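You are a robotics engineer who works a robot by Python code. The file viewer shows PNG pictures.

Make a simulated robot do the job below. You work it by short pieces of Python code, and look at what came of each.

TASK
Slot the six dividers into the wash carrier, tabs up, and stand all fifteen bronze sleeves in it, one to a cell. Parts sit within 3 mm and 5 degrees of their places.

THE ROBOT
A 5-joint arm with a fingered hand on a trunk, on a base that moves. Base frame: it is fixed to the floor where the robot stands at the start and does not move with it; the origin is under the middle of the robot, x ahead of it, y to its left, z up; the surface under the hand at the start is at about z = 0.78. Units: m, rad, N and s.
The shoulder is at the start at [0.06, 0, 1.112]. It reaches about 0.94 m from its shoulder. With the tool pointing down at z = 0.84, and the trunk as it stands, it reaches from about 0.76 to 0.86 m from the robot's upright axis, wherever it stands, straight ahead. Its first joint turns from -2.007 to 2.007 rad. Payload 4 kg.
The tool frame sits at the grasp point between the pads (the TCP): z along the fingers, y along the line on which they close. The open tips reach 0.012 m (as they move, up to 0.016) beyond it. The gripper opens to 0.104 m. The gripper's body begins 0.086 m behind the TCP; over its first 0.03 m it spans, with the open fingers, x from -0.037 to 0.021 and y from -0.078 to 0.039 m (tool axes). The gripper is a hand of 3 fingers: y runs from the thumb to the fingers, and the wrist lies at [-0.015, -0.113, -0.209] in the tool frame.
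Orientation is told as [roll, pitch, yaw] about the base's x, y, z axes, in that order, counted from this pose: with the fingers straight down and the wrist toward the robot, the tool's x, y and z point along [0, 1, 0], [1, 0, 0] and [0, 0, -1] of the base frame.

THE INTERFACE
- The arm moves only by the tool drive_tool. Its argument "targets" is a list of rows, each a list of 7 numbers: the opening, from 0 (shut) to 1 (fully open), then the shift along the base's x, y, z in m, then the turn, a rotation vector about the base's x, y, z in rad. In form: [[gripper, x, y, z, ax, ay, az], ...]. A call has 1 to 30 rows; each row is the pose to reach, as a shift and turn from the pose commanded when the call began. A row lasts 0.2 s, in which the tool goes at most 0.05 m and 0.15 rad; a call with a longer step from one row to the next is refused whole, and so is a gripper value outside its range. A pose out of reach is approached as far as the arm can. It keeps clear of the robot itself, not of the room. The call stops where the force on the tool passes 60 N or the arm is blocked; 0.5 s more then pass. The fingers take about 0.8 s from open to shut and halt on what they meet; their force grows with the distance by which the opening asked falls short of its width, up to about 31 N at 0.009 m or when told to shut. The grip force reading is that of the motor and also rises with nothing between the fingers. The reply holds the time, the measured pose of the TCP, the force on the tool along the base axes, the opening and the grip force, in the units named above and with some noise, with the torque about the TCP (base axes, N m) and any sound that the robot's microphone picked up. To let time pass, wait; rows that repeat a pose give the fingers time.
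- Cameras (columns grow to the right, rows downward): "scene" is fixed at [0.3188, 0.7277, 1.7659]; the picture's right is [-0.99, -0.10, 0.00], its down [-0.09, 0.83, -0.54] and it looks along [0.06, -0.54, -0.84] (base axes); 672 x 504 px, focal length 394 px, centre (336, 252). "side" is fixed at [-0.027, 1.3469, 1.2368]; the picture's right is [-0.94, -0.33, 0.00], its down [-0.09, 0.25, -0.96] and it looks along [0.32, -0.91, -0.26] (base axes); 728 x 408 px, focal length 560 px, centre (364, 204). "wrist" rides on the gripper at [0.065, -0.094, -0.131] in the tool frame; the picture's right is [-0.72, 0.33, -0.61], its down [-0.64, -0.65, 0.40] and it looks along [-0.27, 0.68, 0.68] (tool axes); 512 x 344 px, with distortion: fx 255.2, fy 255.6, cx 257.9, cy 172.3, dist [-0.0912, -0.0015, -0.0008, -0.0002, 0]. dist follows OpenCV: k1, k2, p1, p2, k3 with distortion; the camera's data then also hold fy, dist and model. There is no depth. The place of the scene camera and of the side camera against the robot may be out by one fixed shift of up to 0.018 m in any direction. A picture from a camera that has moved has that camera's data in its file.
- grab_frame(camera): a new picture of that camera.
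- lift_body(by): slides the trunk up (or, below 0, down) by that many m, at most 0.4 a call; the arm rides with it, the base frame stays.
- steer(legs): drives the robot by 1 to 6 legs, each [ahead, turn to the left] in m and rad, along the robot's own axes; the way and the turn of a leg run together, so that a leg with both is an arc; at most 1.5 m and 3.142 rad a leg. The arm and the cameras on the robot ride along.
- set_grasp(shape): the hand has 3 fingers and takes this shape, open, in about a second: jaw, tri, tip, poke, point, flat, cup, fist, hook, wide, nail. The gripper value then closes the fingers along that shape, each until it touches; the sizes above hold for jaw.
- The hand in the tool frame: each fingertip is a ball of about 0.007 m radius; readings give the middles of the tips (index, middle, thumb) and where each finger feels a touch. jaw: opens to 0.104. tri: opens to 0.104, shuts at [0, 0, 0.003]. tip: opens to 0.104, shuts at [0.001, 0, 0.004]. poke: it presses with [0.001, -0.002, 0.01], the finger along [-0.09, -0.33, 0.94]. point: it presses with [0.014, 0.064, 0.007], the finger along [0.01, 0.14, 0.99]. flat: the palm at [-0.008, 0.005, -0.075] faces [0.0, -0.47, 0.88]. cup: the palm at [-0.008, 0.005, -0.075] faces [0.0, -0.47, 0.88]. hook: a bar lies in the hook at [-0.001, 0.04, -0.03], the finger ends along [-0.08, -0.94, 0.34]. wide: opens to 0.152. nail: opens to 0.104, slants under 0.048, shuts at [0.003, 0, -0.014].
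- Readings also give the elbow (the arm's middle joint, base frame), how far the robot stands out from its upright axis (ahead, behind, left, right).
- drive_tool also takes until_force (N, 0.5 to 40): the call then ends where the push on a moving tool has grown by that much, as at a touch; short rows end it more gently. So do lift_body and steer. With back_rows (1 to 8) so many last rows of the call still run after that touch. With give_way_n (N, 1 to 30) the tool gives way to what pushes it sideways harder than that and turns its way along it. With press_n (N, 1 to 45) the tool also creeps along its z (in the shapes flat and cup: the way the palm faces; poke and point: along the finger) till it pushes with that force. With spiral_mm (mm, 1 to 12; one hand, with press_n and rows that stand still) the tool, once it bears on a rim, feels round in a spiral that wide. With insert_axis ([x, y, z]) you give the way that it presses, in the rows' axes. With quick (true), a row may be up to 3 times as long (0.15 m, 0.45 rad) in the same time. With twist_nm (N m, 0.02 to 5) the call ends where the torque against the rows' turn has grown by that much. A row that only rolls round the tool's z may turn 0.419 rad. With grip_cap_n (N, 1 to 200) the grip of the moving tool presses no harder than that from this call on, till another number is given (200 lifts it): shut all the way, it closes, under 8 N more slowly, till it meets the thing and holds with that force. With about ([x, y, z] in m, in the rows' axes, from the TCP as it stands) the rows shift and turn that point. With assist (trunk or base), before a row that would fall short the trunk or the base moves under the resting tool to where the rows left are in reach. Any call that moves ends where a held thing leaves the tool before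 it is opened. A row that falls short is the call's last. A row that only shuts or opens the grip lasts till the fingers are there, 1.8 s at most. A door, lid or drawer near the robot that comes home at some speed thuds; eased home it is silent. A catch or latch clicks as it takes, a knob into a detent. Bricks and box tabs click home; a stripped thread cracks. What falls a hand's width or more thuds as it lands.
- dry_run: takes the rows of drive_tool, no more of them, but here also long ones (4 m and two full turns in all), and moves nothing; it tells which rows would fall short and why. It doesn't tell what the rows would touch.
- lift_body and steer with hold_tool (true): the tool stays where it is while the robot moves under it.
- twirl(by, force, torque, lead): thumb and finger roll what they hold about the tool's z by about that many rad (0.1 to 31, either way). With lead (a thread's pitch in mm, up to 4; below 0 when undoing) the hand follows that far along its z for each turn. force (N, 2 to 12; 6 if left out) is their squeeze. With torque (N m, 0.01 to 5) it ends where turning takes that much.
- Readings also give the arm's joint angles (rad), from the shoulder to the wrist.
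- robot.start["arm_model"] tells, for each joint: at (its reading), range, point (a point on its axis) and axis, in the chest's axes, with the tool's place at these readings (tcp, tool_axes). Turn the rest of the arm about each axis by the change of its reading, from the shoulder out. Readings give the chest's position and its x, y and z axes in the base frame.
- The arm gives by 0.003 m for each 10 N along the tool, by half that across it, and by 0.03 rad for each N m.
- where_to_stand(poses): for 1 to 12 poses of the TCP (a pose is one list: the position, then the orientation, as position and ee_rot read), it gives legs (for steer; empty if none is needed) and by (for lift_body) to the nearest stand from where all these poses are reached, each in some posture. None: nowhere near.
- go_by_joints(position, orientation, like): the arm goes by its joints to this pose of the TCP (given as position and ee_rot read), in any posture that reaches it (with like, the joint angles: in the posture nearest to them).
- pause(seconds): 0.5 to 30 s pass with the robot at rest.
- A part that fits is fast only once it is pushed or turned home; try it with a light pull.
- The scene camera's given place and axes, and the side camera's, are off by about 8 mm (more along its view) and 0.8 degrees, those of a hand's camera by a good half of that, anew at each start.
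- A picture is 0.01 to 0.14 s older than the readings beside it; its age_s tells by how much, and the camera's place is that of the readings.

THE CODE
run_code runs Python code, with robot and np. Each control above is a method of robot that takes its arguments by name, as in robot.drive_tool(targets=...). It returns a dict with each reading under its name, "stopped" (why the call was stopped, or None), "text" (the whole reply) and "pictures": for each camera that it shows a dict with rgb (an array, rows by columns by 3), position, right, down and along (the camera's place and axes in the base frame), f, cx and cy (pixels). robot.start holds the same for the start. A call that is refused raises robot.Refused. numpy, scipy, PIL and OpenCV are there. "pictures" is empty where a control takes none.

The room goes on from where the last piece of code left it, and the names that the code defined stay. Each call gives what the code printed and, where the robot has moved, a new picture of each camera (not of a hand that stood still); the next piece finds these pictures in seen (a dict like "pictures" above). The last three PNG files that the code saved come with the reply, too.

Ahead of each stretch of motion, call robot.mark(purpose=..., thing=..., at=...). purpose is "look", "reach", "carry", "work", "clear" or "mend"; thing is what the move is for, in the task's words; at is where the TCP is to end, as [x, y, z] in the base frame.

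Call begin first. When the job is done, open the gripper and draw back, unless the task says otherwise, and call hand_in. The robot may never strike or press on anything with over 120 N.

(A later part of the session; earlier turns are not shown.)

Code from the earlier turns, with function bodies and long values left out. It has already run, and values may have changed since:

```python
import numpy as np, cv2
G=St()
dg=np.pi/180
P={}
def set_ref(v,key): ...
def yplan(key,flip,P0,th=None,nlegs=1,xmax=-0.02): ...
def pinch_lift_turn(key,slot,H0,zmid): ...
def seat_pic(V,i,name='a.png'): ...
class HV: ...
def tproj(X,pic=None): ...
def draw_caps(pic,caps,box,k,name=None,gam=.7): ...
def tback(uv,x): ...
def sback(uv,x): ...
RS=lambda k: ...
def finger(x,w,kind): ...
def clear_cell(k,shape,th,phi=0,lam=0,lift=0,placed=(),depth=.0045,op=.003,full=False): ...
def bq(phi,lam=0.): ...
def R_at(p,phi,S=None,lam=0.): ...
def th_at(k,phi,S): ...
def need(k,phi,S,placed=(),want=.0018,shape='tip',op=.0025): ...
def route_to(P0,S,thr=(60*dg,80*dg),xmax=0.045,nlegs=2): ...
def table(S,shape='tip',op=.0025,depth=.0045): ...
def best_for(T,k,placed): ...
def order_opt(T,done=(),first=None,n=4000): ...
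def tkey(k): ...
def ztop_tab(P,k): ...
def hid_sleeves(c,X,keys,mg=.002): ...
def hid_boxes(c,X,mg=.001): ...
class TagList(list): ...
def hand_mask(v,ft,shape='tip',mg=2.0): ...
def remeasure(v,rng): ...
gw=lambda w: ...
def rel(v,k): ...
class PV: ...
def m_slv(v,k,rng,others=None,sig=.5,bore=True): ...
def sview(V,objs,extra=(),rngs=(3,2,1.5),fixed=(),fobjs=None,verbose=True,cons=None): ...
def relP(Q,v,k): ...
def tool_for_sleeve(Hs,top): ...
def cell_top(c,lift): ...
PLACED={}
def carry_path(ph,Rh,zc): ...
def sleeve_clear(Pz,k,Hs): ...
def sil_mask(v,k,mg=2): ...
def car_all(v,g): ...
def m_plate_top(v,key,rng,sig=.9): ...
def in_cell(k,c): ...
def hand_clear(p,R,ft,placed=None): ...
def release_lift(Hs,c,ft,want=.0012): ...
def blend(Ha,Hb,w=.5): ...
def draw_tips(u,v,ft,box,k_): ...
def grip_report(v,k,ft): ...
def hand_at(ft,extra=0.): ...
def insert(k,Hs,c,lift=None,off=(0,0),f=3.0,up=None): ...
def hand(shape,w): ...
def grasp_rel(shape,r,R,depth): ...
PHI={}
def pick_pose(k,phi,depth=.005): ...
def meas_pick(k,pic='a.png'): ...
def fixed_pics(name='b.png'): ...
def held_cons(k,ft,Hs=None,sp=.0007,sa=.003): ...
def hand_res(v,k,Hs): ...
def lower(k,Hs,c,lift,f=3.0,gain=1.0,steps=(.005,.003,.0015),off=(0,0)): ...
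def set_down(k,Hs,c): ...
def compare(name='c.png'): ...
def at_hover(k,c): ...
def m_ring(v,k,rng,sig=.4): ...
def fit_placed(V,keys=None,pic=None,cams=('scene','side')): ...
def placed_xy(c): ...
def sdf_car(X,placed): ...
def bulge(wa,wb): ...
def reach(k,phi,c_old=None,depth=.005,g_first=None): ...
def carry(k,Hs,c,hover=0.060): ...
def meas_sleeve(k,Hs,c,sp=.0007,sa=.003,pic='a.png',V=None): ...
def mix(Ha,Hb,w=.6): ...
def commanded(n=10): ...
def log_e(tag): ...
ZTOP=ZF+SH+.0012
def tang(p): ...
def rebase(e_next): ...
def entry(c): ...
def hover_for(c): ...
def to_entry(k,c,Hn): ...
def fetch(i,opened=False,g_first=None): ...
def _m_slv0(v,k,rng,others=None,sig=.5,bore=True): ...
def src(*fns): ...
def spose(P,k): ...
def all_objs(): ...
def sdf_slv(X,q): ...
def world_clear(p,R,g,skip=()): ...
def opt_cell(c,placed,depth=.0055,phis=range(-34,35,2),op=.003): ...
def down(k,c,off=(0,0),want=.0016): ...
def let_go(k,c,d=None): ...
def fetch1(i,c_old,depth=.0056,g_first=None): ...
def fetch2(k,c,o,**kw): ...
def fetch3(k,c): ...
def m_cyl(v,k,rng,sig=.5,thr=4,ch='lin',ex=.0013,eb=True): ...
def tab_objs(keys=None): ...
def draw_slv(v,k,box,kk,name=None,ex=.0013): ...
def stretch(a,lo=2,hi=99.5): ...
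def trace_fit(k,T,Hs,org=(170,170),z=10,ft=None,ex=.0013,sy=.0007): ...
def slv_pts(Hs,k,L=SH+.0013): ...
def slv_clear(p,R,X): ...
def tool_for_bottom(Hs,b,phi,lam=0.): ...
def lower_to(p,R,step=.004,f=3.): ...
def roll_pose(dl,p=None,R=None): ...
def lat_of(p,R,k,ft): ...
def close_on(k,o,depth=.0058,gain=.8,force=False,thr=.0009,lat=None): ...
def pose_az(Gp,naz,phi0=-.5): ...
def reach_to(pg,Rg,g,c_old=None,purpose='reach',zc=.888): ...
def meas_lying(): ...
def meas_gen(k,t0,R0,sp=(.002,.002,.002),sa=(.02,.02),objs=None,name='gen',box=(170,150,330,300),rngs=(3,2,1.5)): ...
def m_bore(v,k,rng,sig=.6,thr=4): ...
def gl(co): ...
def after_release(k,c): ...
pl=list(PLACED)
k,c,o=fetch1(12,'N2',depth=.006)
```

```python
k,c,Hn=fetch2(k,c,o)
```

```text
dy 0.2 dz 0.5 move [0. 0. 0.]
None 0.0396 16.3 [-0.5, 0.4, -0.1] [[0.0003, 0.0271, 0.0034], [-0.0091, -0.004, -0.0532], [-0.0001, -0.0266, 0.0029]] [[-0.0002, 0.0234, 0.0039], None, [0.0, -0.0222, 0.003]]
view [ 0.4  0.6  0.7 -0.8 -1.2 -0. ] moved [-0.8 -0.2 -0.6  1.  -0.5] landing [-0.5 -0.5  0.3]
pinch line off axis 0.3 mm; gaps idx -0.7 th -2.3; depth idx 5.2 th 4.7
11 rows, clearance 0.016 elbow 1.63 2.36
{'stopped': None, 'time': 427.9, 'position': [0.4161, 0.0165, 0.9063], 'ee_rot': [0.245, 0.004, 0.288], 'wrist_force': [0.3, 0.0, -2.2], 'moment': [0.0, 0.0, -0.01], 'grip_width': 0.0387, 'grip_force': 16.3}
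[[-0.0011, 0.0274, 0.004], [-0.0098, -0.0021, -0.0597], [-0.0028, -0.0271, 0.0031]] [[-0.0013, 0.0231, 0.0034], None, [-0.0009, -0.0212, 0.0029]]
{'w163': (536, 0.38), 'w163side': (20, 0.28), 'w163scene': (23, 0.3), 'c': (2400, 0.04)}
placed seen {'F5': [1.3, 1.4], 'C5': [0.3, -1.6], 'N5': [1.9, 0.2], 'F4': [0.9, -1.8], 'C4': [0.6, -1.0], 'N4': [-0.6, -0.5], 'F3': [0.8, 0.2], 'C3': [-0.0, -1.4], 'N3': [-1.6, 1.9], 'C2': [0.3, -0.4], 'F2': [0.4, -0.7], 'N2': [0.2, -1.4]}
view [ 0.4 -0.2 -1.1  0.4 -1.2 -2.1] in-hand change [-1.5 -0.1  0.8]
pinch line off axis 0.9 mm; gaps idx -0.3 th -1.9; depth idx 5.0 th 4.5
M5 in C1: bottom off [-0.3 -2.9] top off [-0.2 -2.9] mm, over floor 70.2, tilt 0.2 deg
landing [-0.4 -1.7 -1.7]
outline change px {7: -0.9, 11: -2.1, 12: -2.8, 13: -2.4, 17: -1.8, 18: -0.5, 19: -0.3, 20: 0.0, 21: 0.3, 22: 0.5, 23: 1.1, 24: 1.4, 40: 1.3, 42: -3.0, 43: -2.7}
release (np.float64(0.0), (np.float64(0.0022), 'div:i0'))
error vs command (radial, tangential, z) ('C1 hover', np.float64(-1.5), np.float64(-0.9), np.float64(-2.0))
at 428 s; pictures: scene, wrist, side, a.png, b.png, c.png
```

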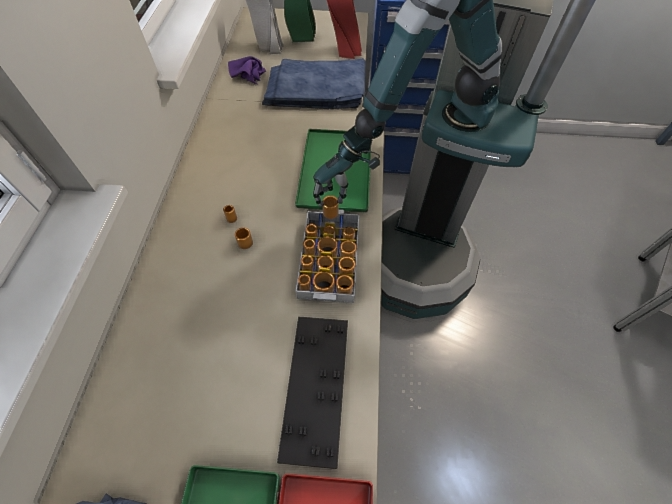

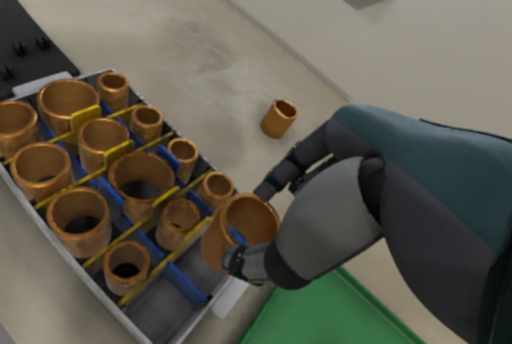

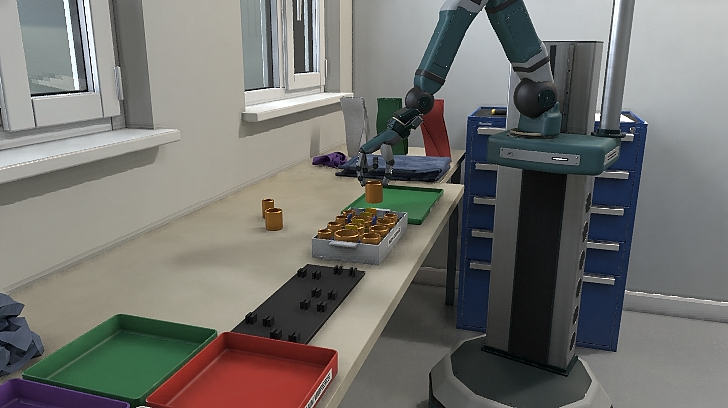

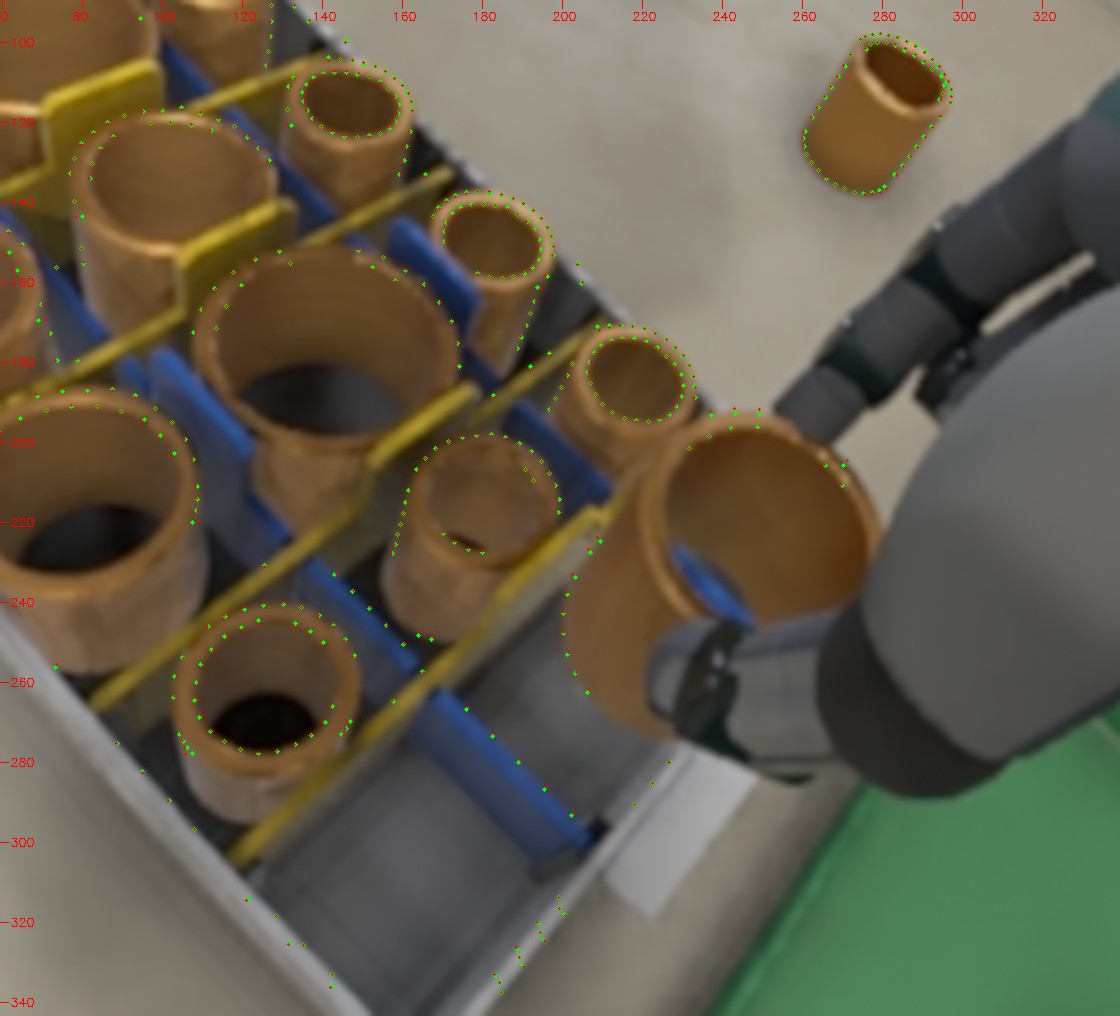

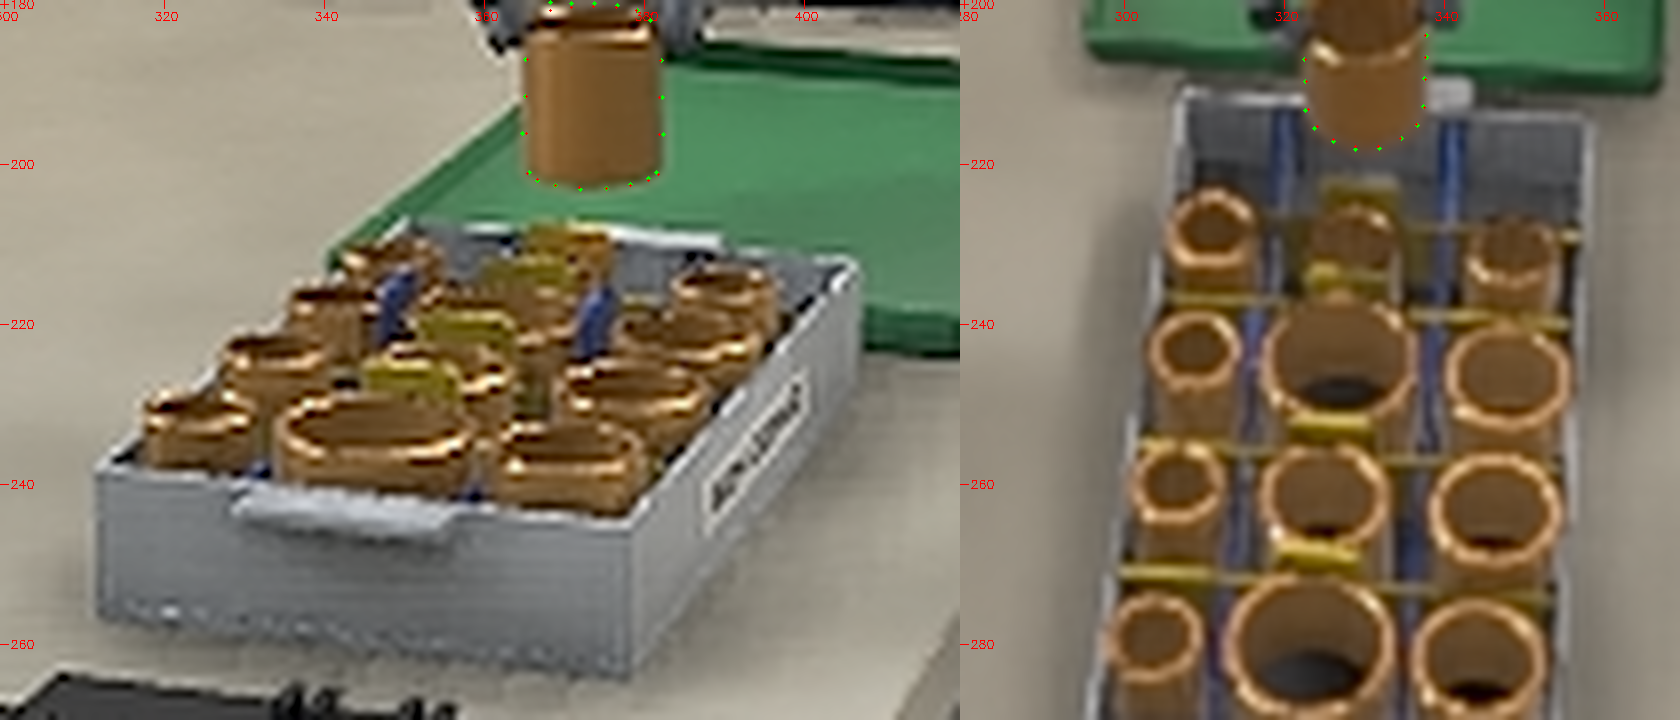

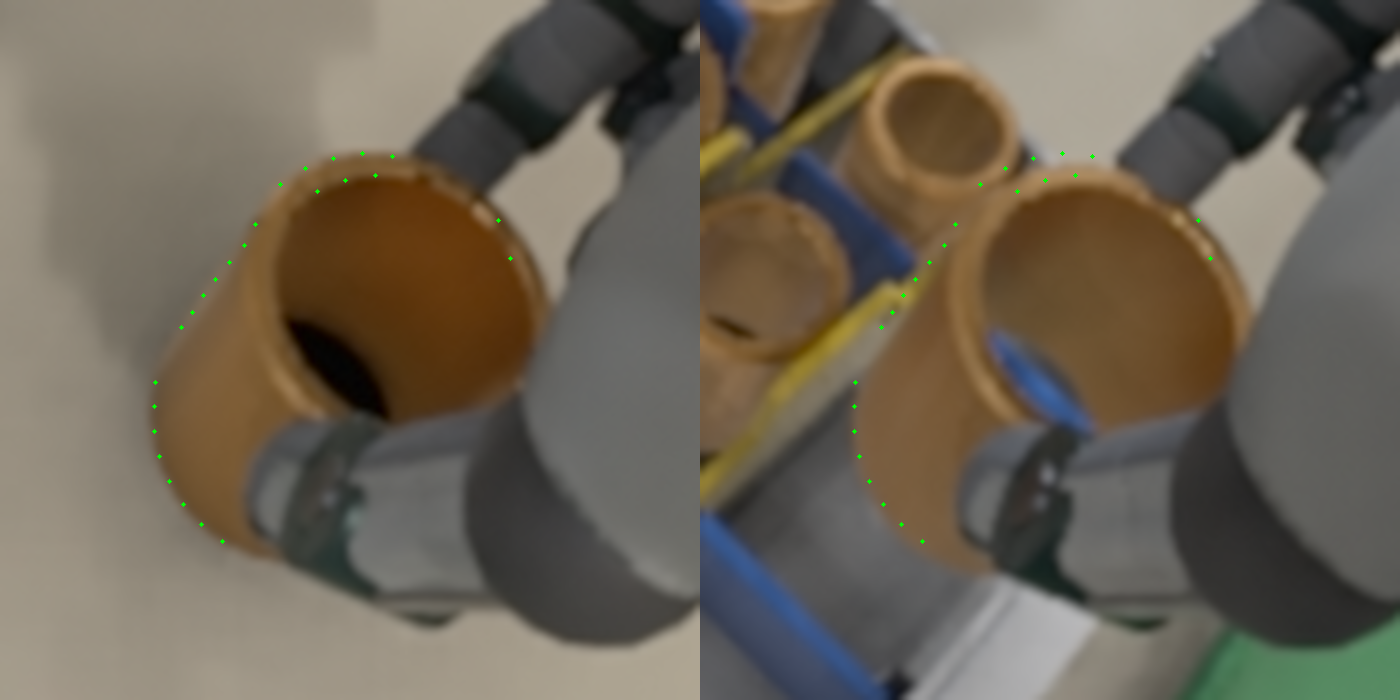

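```python
Hn,E=meas_sleeve(k,Hn,c,sp=.002,sa=.015); print(G.Hs,Hn); a=(Hn[1]+G.Hs[1])/2; G.Hs=(Hn[0],a/np.linalg.norm(a)); G.vp=G.v; G.e=log_e('C1 hover')
E=to_entry(k,c,G.Hs); compare()
```

```text
{'w164': (539, 0.39), 'w164side': (20, 0.39), 'w164scene': (23, 0.3), 'c': (2400, 0.02)}
placed seen {'F5': [1.1, 1.3], 'C5': [0.1, -1.7], 'N5': [1.8, 0.0], 'F4': [0.7, -1.9], 'C4': [0.4, -1.1], 'N4': [-0.7, -0.6], 'F3': [0.7, 0.3], 'C3': [-0.2, -1.5], 'N3': [-1.6, 1.8], 'C2': [0.3, -0.4], 'F2': [0.4, -0.7], 'N2': [0.1, -1.4]}
view [ 0.3 -0.1 -1.1 -0.3 -1.3 -1.8] in-hand change [-0.6  0.5  0.6]
pinch line off axis 0.5 mm; gaps idx -0.6 th -1.6; depth idx 3.5 th 4.4
M5 in C1: bottom off [-0.9 -3.7] top off [ 0.3 -3.1] mm, over floor 69.5, tilt 1.6 deg
(array([0.0007, 0.0007, 0.0002]), array([ 0.2408, -0.0022, -0.9706])) (array([-0.0014,  0.0011,  0.0016]), array([ 0.2474,  0.0245, -0.9686]))
error vs command (radial, tangential, z) ('C1 hover', np.float64(-1.5), np.float64(-0.8), np.float64(-2.0))
move [-0.6  1.8 -8. ] [ 0.006 -0.014  0.005]
{'stopped': None, 'time': 428.9, 'position': [0.415, 0.0188, 0.8983], 'ee_rot': [0.251, -0.011, 0.294], 'wrist_force': [-0.3, -0.5, -2.0], 'moment': [0.02, 0.01, 0.0], 'grip_width': 0.0386, 'grip_force': 16.2}
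{'w165': (530, 0.36), 'w165side': (19, 0.54), 'w165scene': (23, 0.28), 'c': (2400, 0.02)}
placed seen {'F5': [1.0, 1.2], 'C5': [0.1, -1.8], 'N5': [1.9, -0.0], 'F4': [0.7, -1.8], 'C4': [0.3, -1.2], 'N4': [-0.8, -0.5], 'F3': [0.7, 0.3], 'C3': [0.1, -1.3], 'N3': [-1.6, 1.9], 'C2': [0.2, -0.4], 'F2': [0.5, -0.6], 'N2': [0.2, -1.4]}
view [-1.2  1.  -0.4  0.3 -3.  -1.7] in-hand change [ 0.2 -0.4  0.2]
pinch line off axis 0.2 mm; gaps idx -0.3 th -2.0; depth idx 3.7 th 3.2
M5 in C1: bottom off [-0.9 -0.8] top off [-0.9 -0.9] mm, over floor 62.5, tilt 0.1 deg
error vs command (radial, tangential, z) ('C1 entry', np.float64(-1.5), np.float64(-0.5), np.float64(-0.6))
at 429 s; pictures: scene, wrist, side, a.png, b.png, c.png
```

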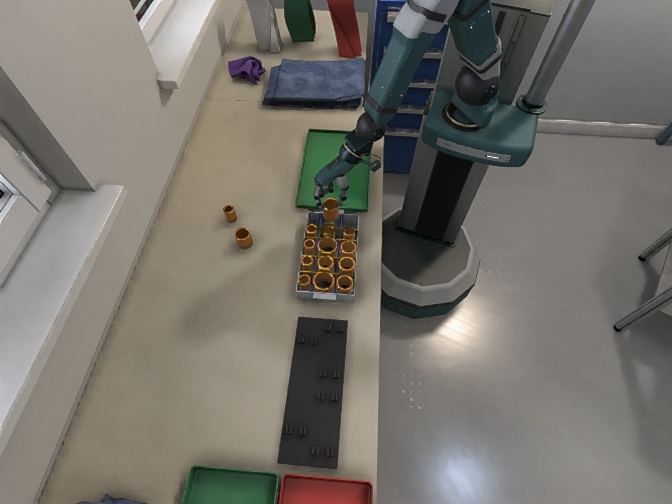

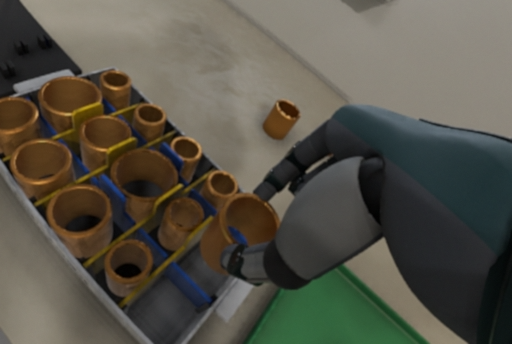

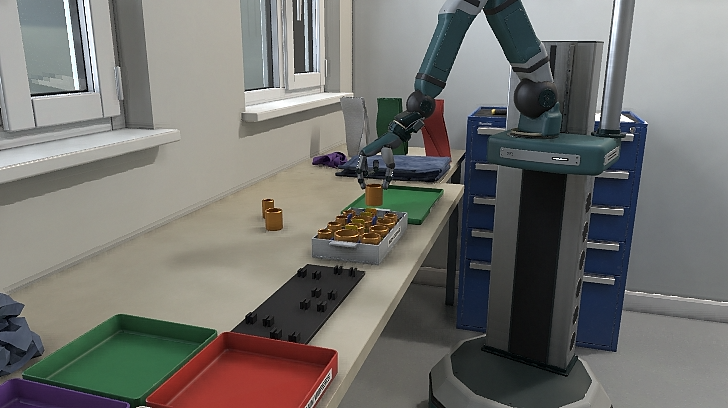

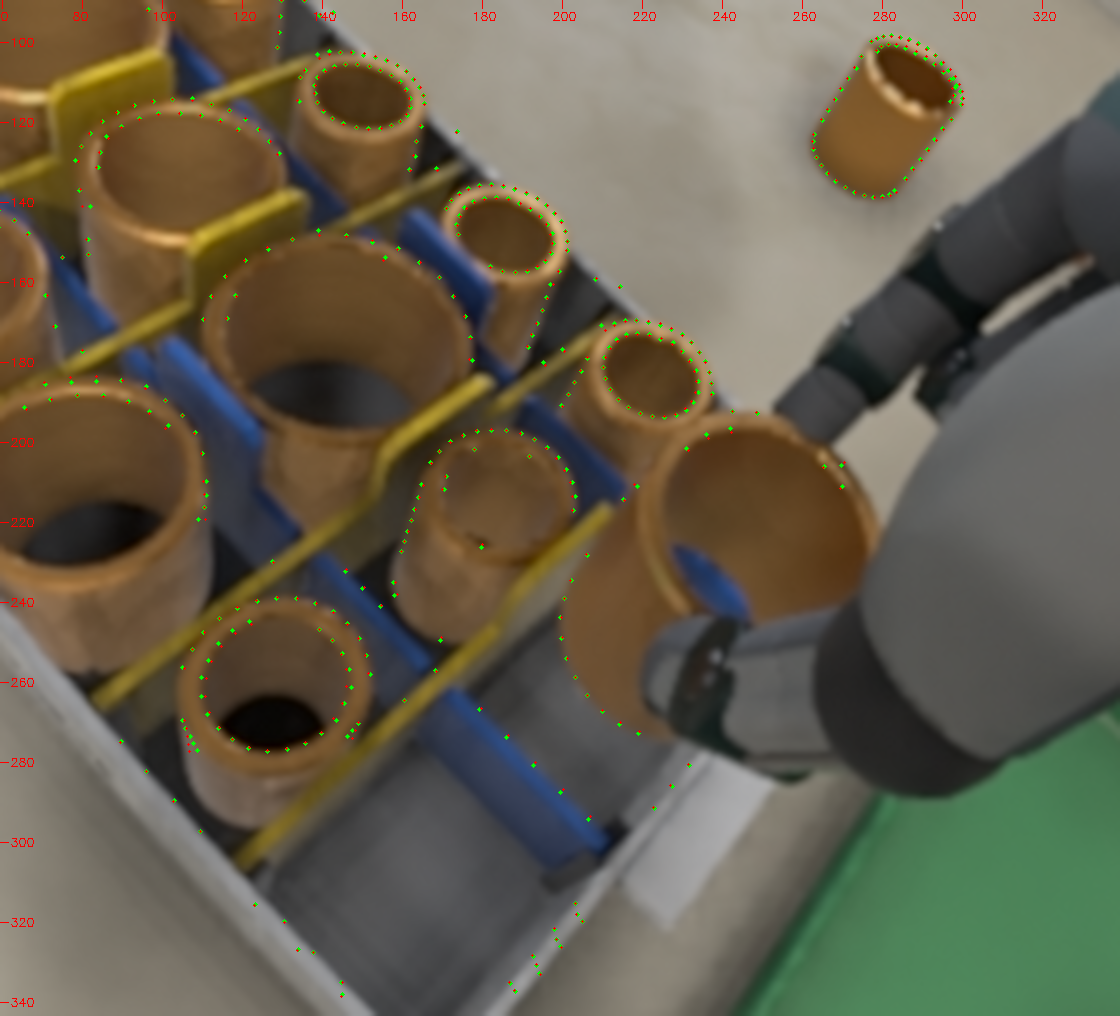

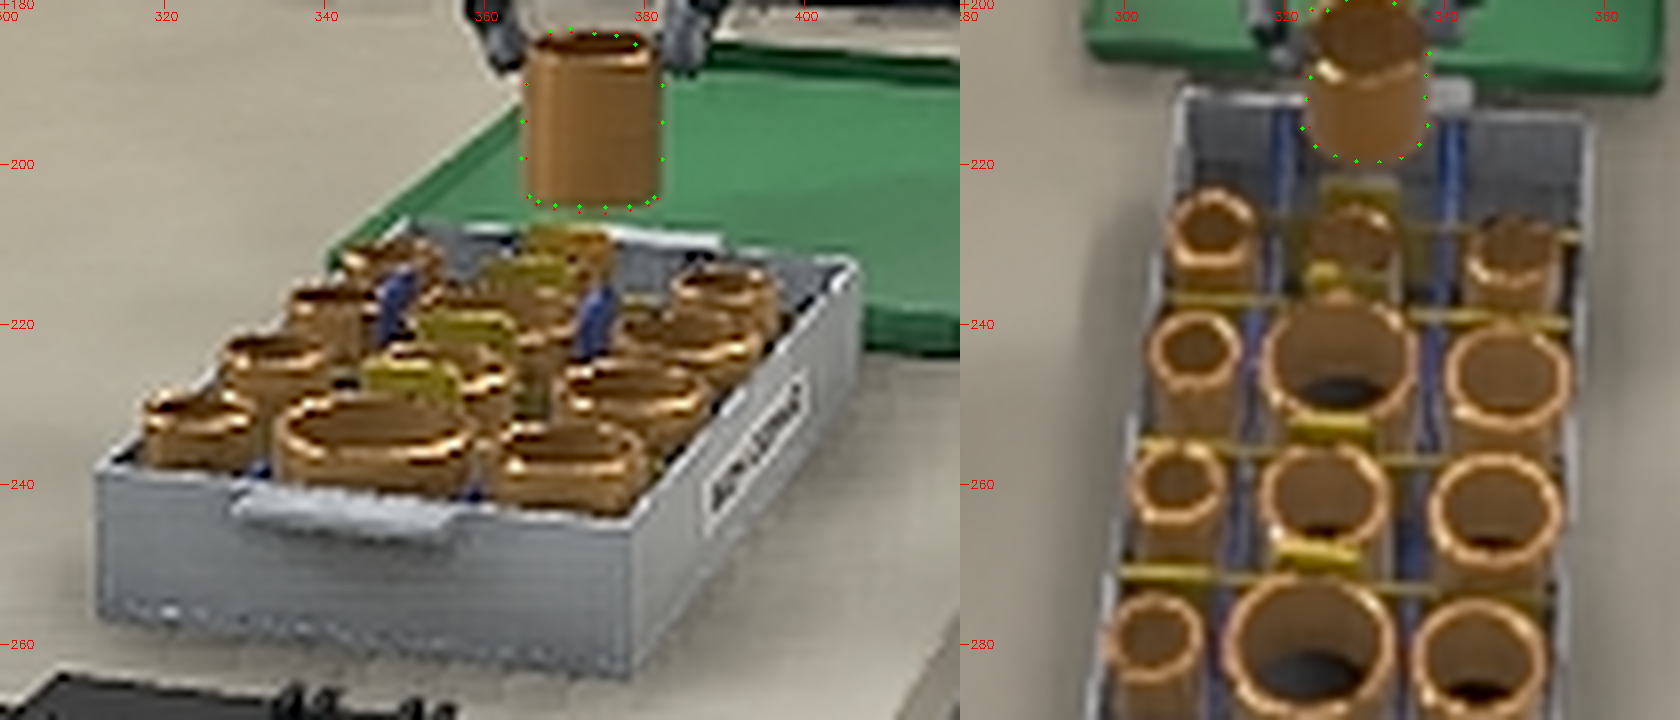

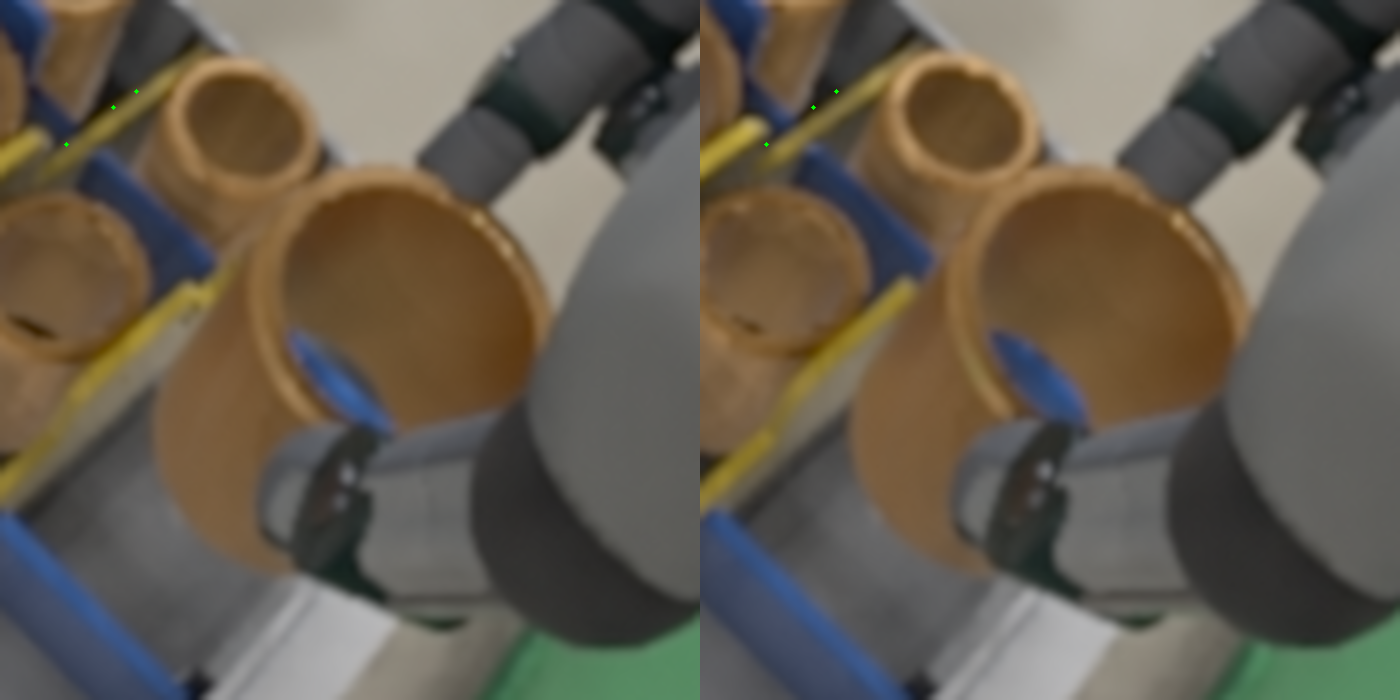

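```python
l,E=down(k,c,off=(0,-.0003),want=.0008)
```

```text
release lift 0.0006 (np.float64(0.0033), 'div:i0')
move [  0.5   0.1 -62. ] [-0.002  0.001 -0.002]
{'stopped': 'stopped in row 13: the force on the tool changed by as much as was ask', 'time': 432.4, 'position': [0.4156, 0.0208, 0.8377], 'ee_rot': [0.251, -0.009, 0.293], 'wrist_force': [-0.1, 0.7, -1.9], 'moment': [-0.02, 0.0, 0.01], 'grip_width': 0.0386, 'grip_force': 15.8}
{'w166': (497, 0.49), 'w166side': (6, 0.45), 'w166scene': (14, 0.28), 'c': (2400, 0.0)}
placed seen {'F5': [1.1, 0.9], 'C5': [-0.1, -2.2], 'N5': [1.8, -0.6], 'F4': [0.6, -2.1], 'C4': [0.5, -1.4], 'N4': [-0.3, -1.6], 'F3': [0.7, 0.1], 'C3': [0.1, -1.4], 'N3': [-1.6, 1.7], 'C2': [0.2, -0.2], 'F2': [0.4, -0.6], 'N2': [-0.1, -1.6]}
view [-1.1 -0.  -1.2  0.2 -2.3  1.3] in-hand change [-0.1  0.5 -0.1]
pinch line off axis 0.0 mm; gaps idx -1.0 th -1.3; depth idx 3.9 th 3.3
M5 in C1: bottom off [1.8 0.1] top off [ 1.7 -0. ] mm, over floor 1.0, tilt 0.1 deg
error vs command (radial, tangential, z) ('C1 down', np.float64(0.0), np.float64(-0.7), np.float64(-1.6))
hand clearance (np.float64(0.0043), 'div:i0') [[-0.0008, 0.0226, 0.0038], None, [-0.001, -0.0225, 0.0032]]
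at 432 s; pictures: scene, wrist, side, a.png, b.png
```

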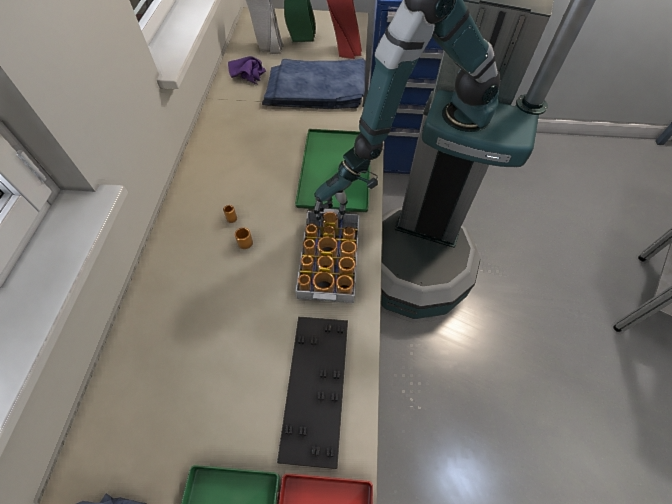

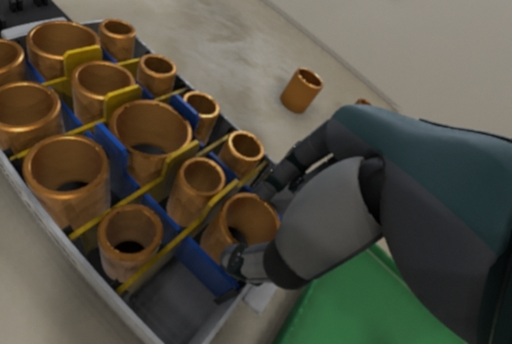

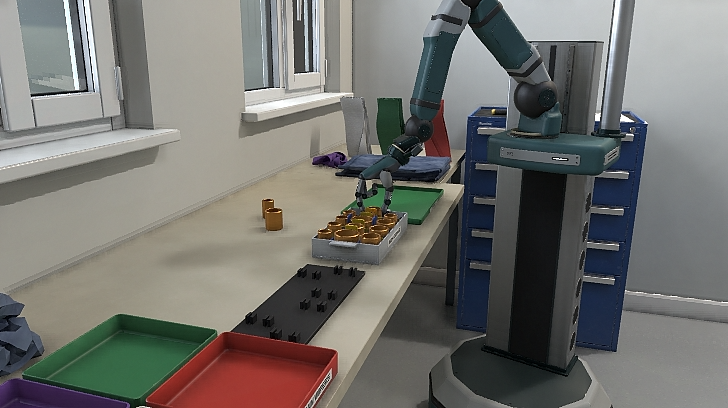

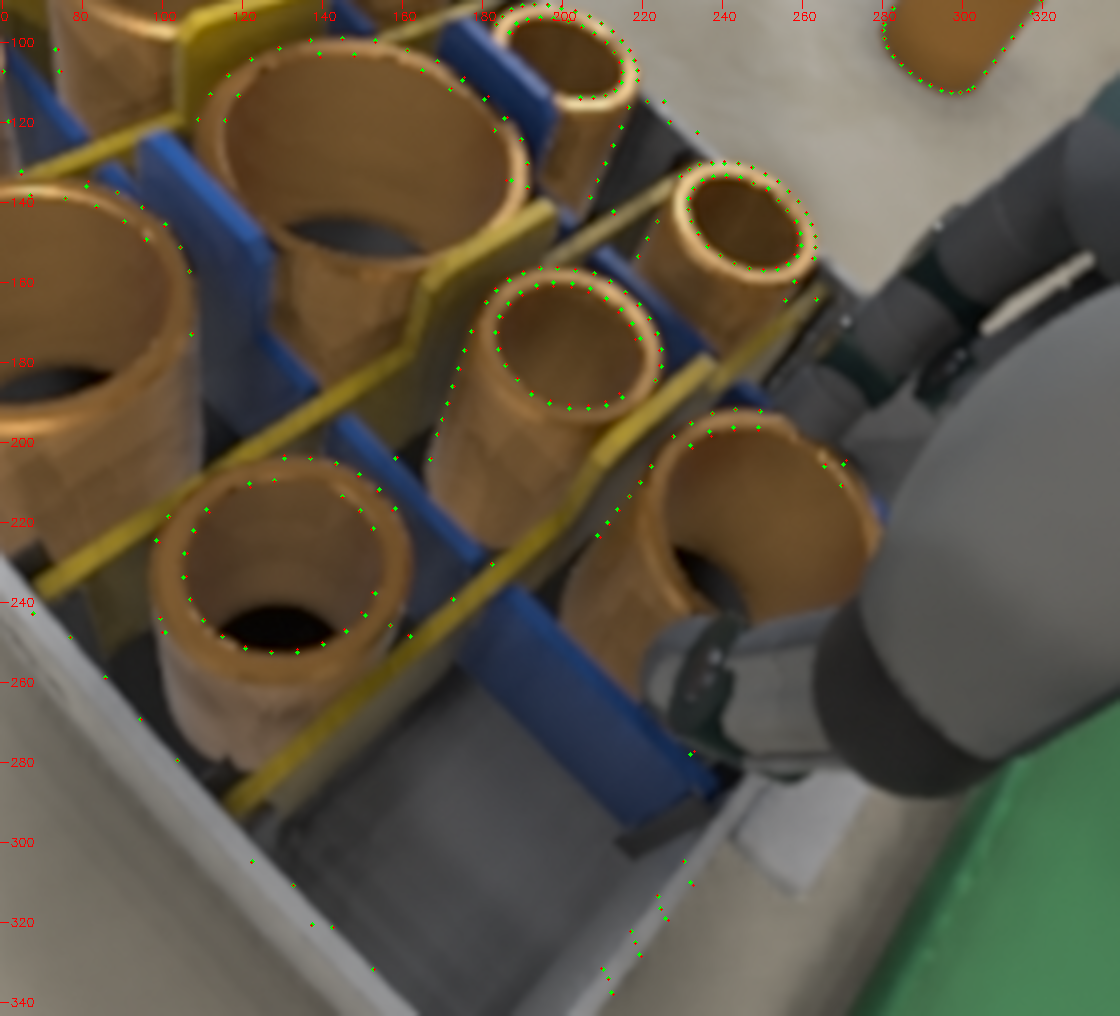

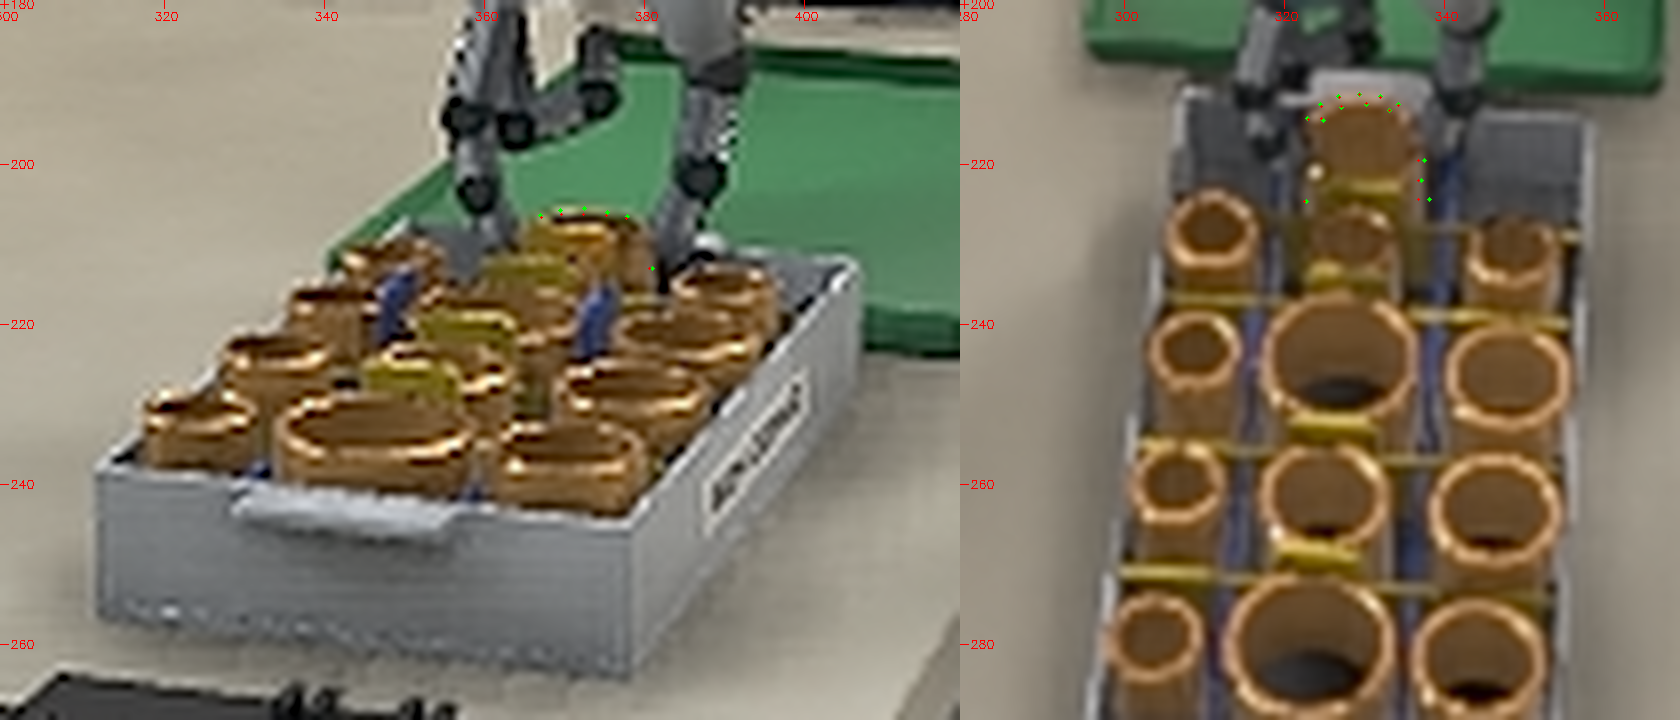

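```python
P[tkey(k)][0]-=.001
let_go(k,c,[-.0011,-.0003,0]); after_release(k,c)
```

```text
{'stopped': None, 'time': 432.9, 'position': [0.4159, 0.0201, 0.8369], 'ee_rot': [0.251, -0.011, 0.293], 'wrist_force': [0.4, -0.2, -1.5], 'moment': [-0.01, -0.01, 0.01], 'grip_width': 0.0386, 'grip_force': 16.7}
open 0.0455 [[-0.0005, 0.0296, 0.0039], [-0.0091, -0.004, -0.0543], [-0.0013, -0.0309, 0.0028]] touch None {}
{'w167': (499, 0.46)}
{'F5': [1.1, 0.9], 'C5': [-0.2, -2.2], 'N5': [1.6, -0.9], 'F4': [0.7, -1.9], 'C4': [0.4, -1.4], 'N4': [-0.3, -1.6], 'F3': [0.7, 0.2], 'C3': [0.2, -1.3], 'N3': [-1.7, 1.6], 'C2': [0.1, -0.3], 'F2': [0.4, -0.5], 'N2': [0.2, -2.2], 'C1': [1.2, -0.7]} z, tilt [ 0.8338  0.002  -0.0077]
pinch line off axis -0.2 mm; gaps idx 0.8 th 3.0; depth idx 3.1 th 3.0
at 434 s; pictures: scene, wrist, side, a.png
```

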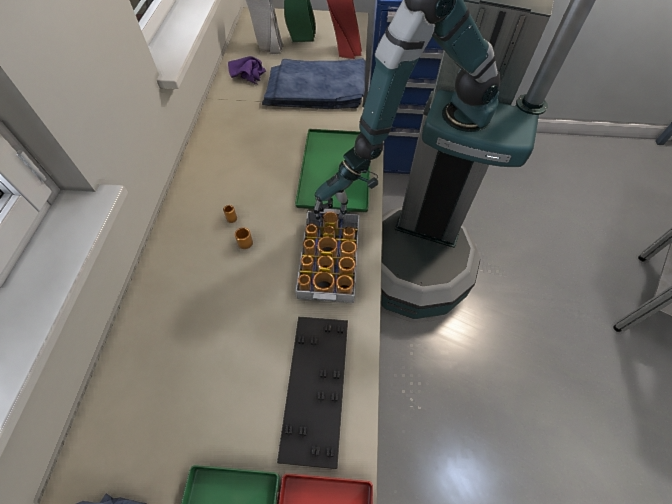

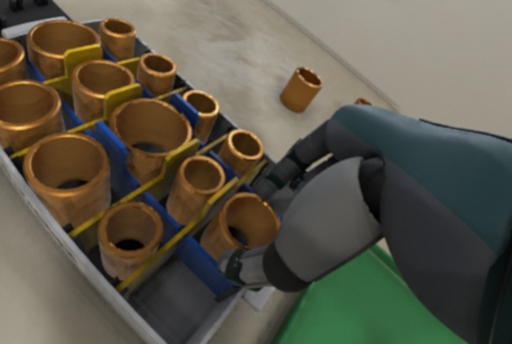

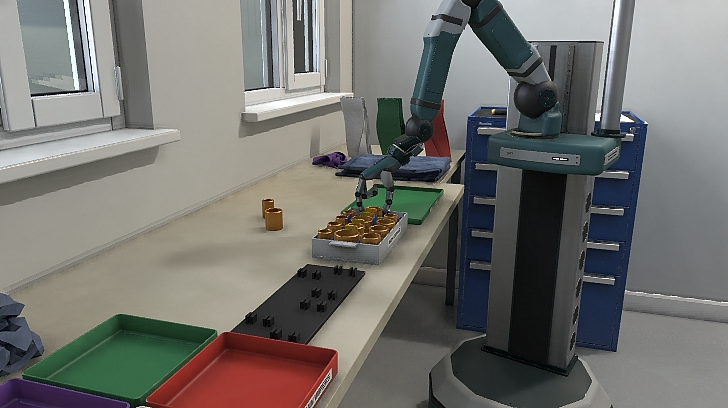

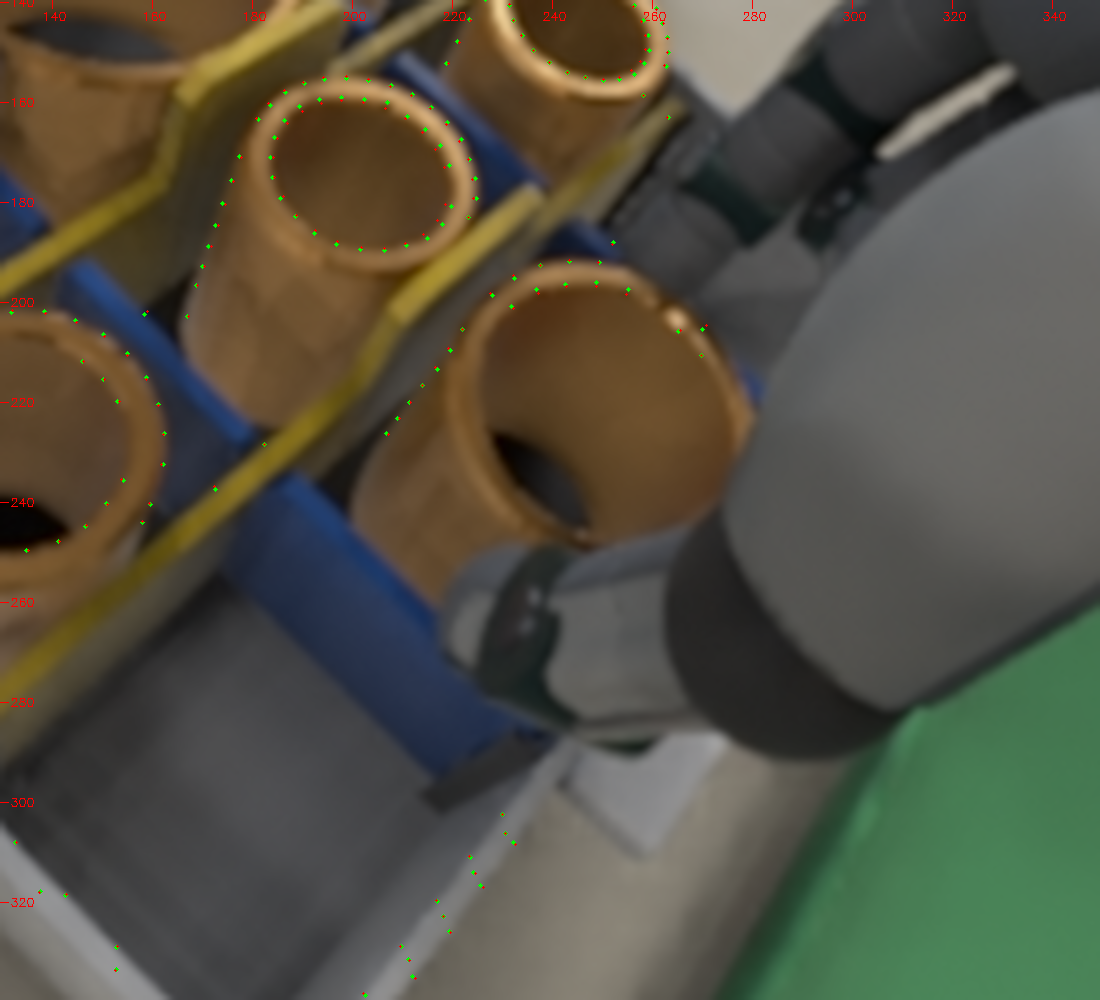

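```python
P[tkey(k)][2:]=[ZTOP,0,0]
print(np.degrees([PHI['F1'],PHI['N1']]))
k,c,o=fetch1(13,'C1',depth=.0058); print(k,c,o)
```

```text
[-18.  -3.]
14 rows; clear [(10, 'div'), (8, 'C1'), (8, 'S7'), (6, 'S7'), (6, 'S7')] elbow 2.35
{'stopped': None, 'time': 437.3, 'position': [0.7207, 0.0157, 0.8283], 'ee_rot': [-0.311, -0.005, 0.788], 'wrist_force': [-0.1, 0.5, 0.4], 'moment': [-0.01, -0.01, 0.06], 'grip_width': 0.044, 'grip_force': 0.2}
[[0.0003, 0.029, 0.0041], [-0.0096, -0.0038, -0.0478], [-0.0008, -0.0286, 0.0027]] None
{'w168': (103, 0.34)}
view [ 0.6  1.8 -1.2 -0.9 -1.4 -0.7] eb [0.0003] sleeve [-0.9  1.3] landing [-1.5  1.8 -0. ]
pinch line off axis -0.5 mm; gaps idx 6.2 th 6.4; depth idx 6.9 th 5.5
error vs command (radial, tangential, z) ('S7 pick', np.float64(-0.2), np.float64(1.6), np.float64(-0.1))
{'plscene': (269, 0.32), 'plside': (201, 0.35)}
{'F5:S1': [0.5, 1.6], 'C5:L1': [0.1, 0.3], 'N5:M1': [1.1, 1.3], 'F4:S2': [0.2, -1.9], 'C4:M2': [0.5, 0.0], 'N4:M3': [-0.7, 0.1], 'F3:S4': [0.1, 0.9], 'C3:L2': [1.3, 0.5], 'N3:M4': [-1.6, 3.0], 'C2:S5': [-0.1, 1.1], 'F2:S3': [-0.1, 0.7], 'N2:S6': [-0.0, -0.1], 'C1:M5': [0.4, -1.1]}
S7 F1 (-0.0004752466788092453, array([0.0062, 0.0064]), array([0.0069, 0.0055]))
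at 437 s; pictures: scene, wrist, side, a.png, b.png
```

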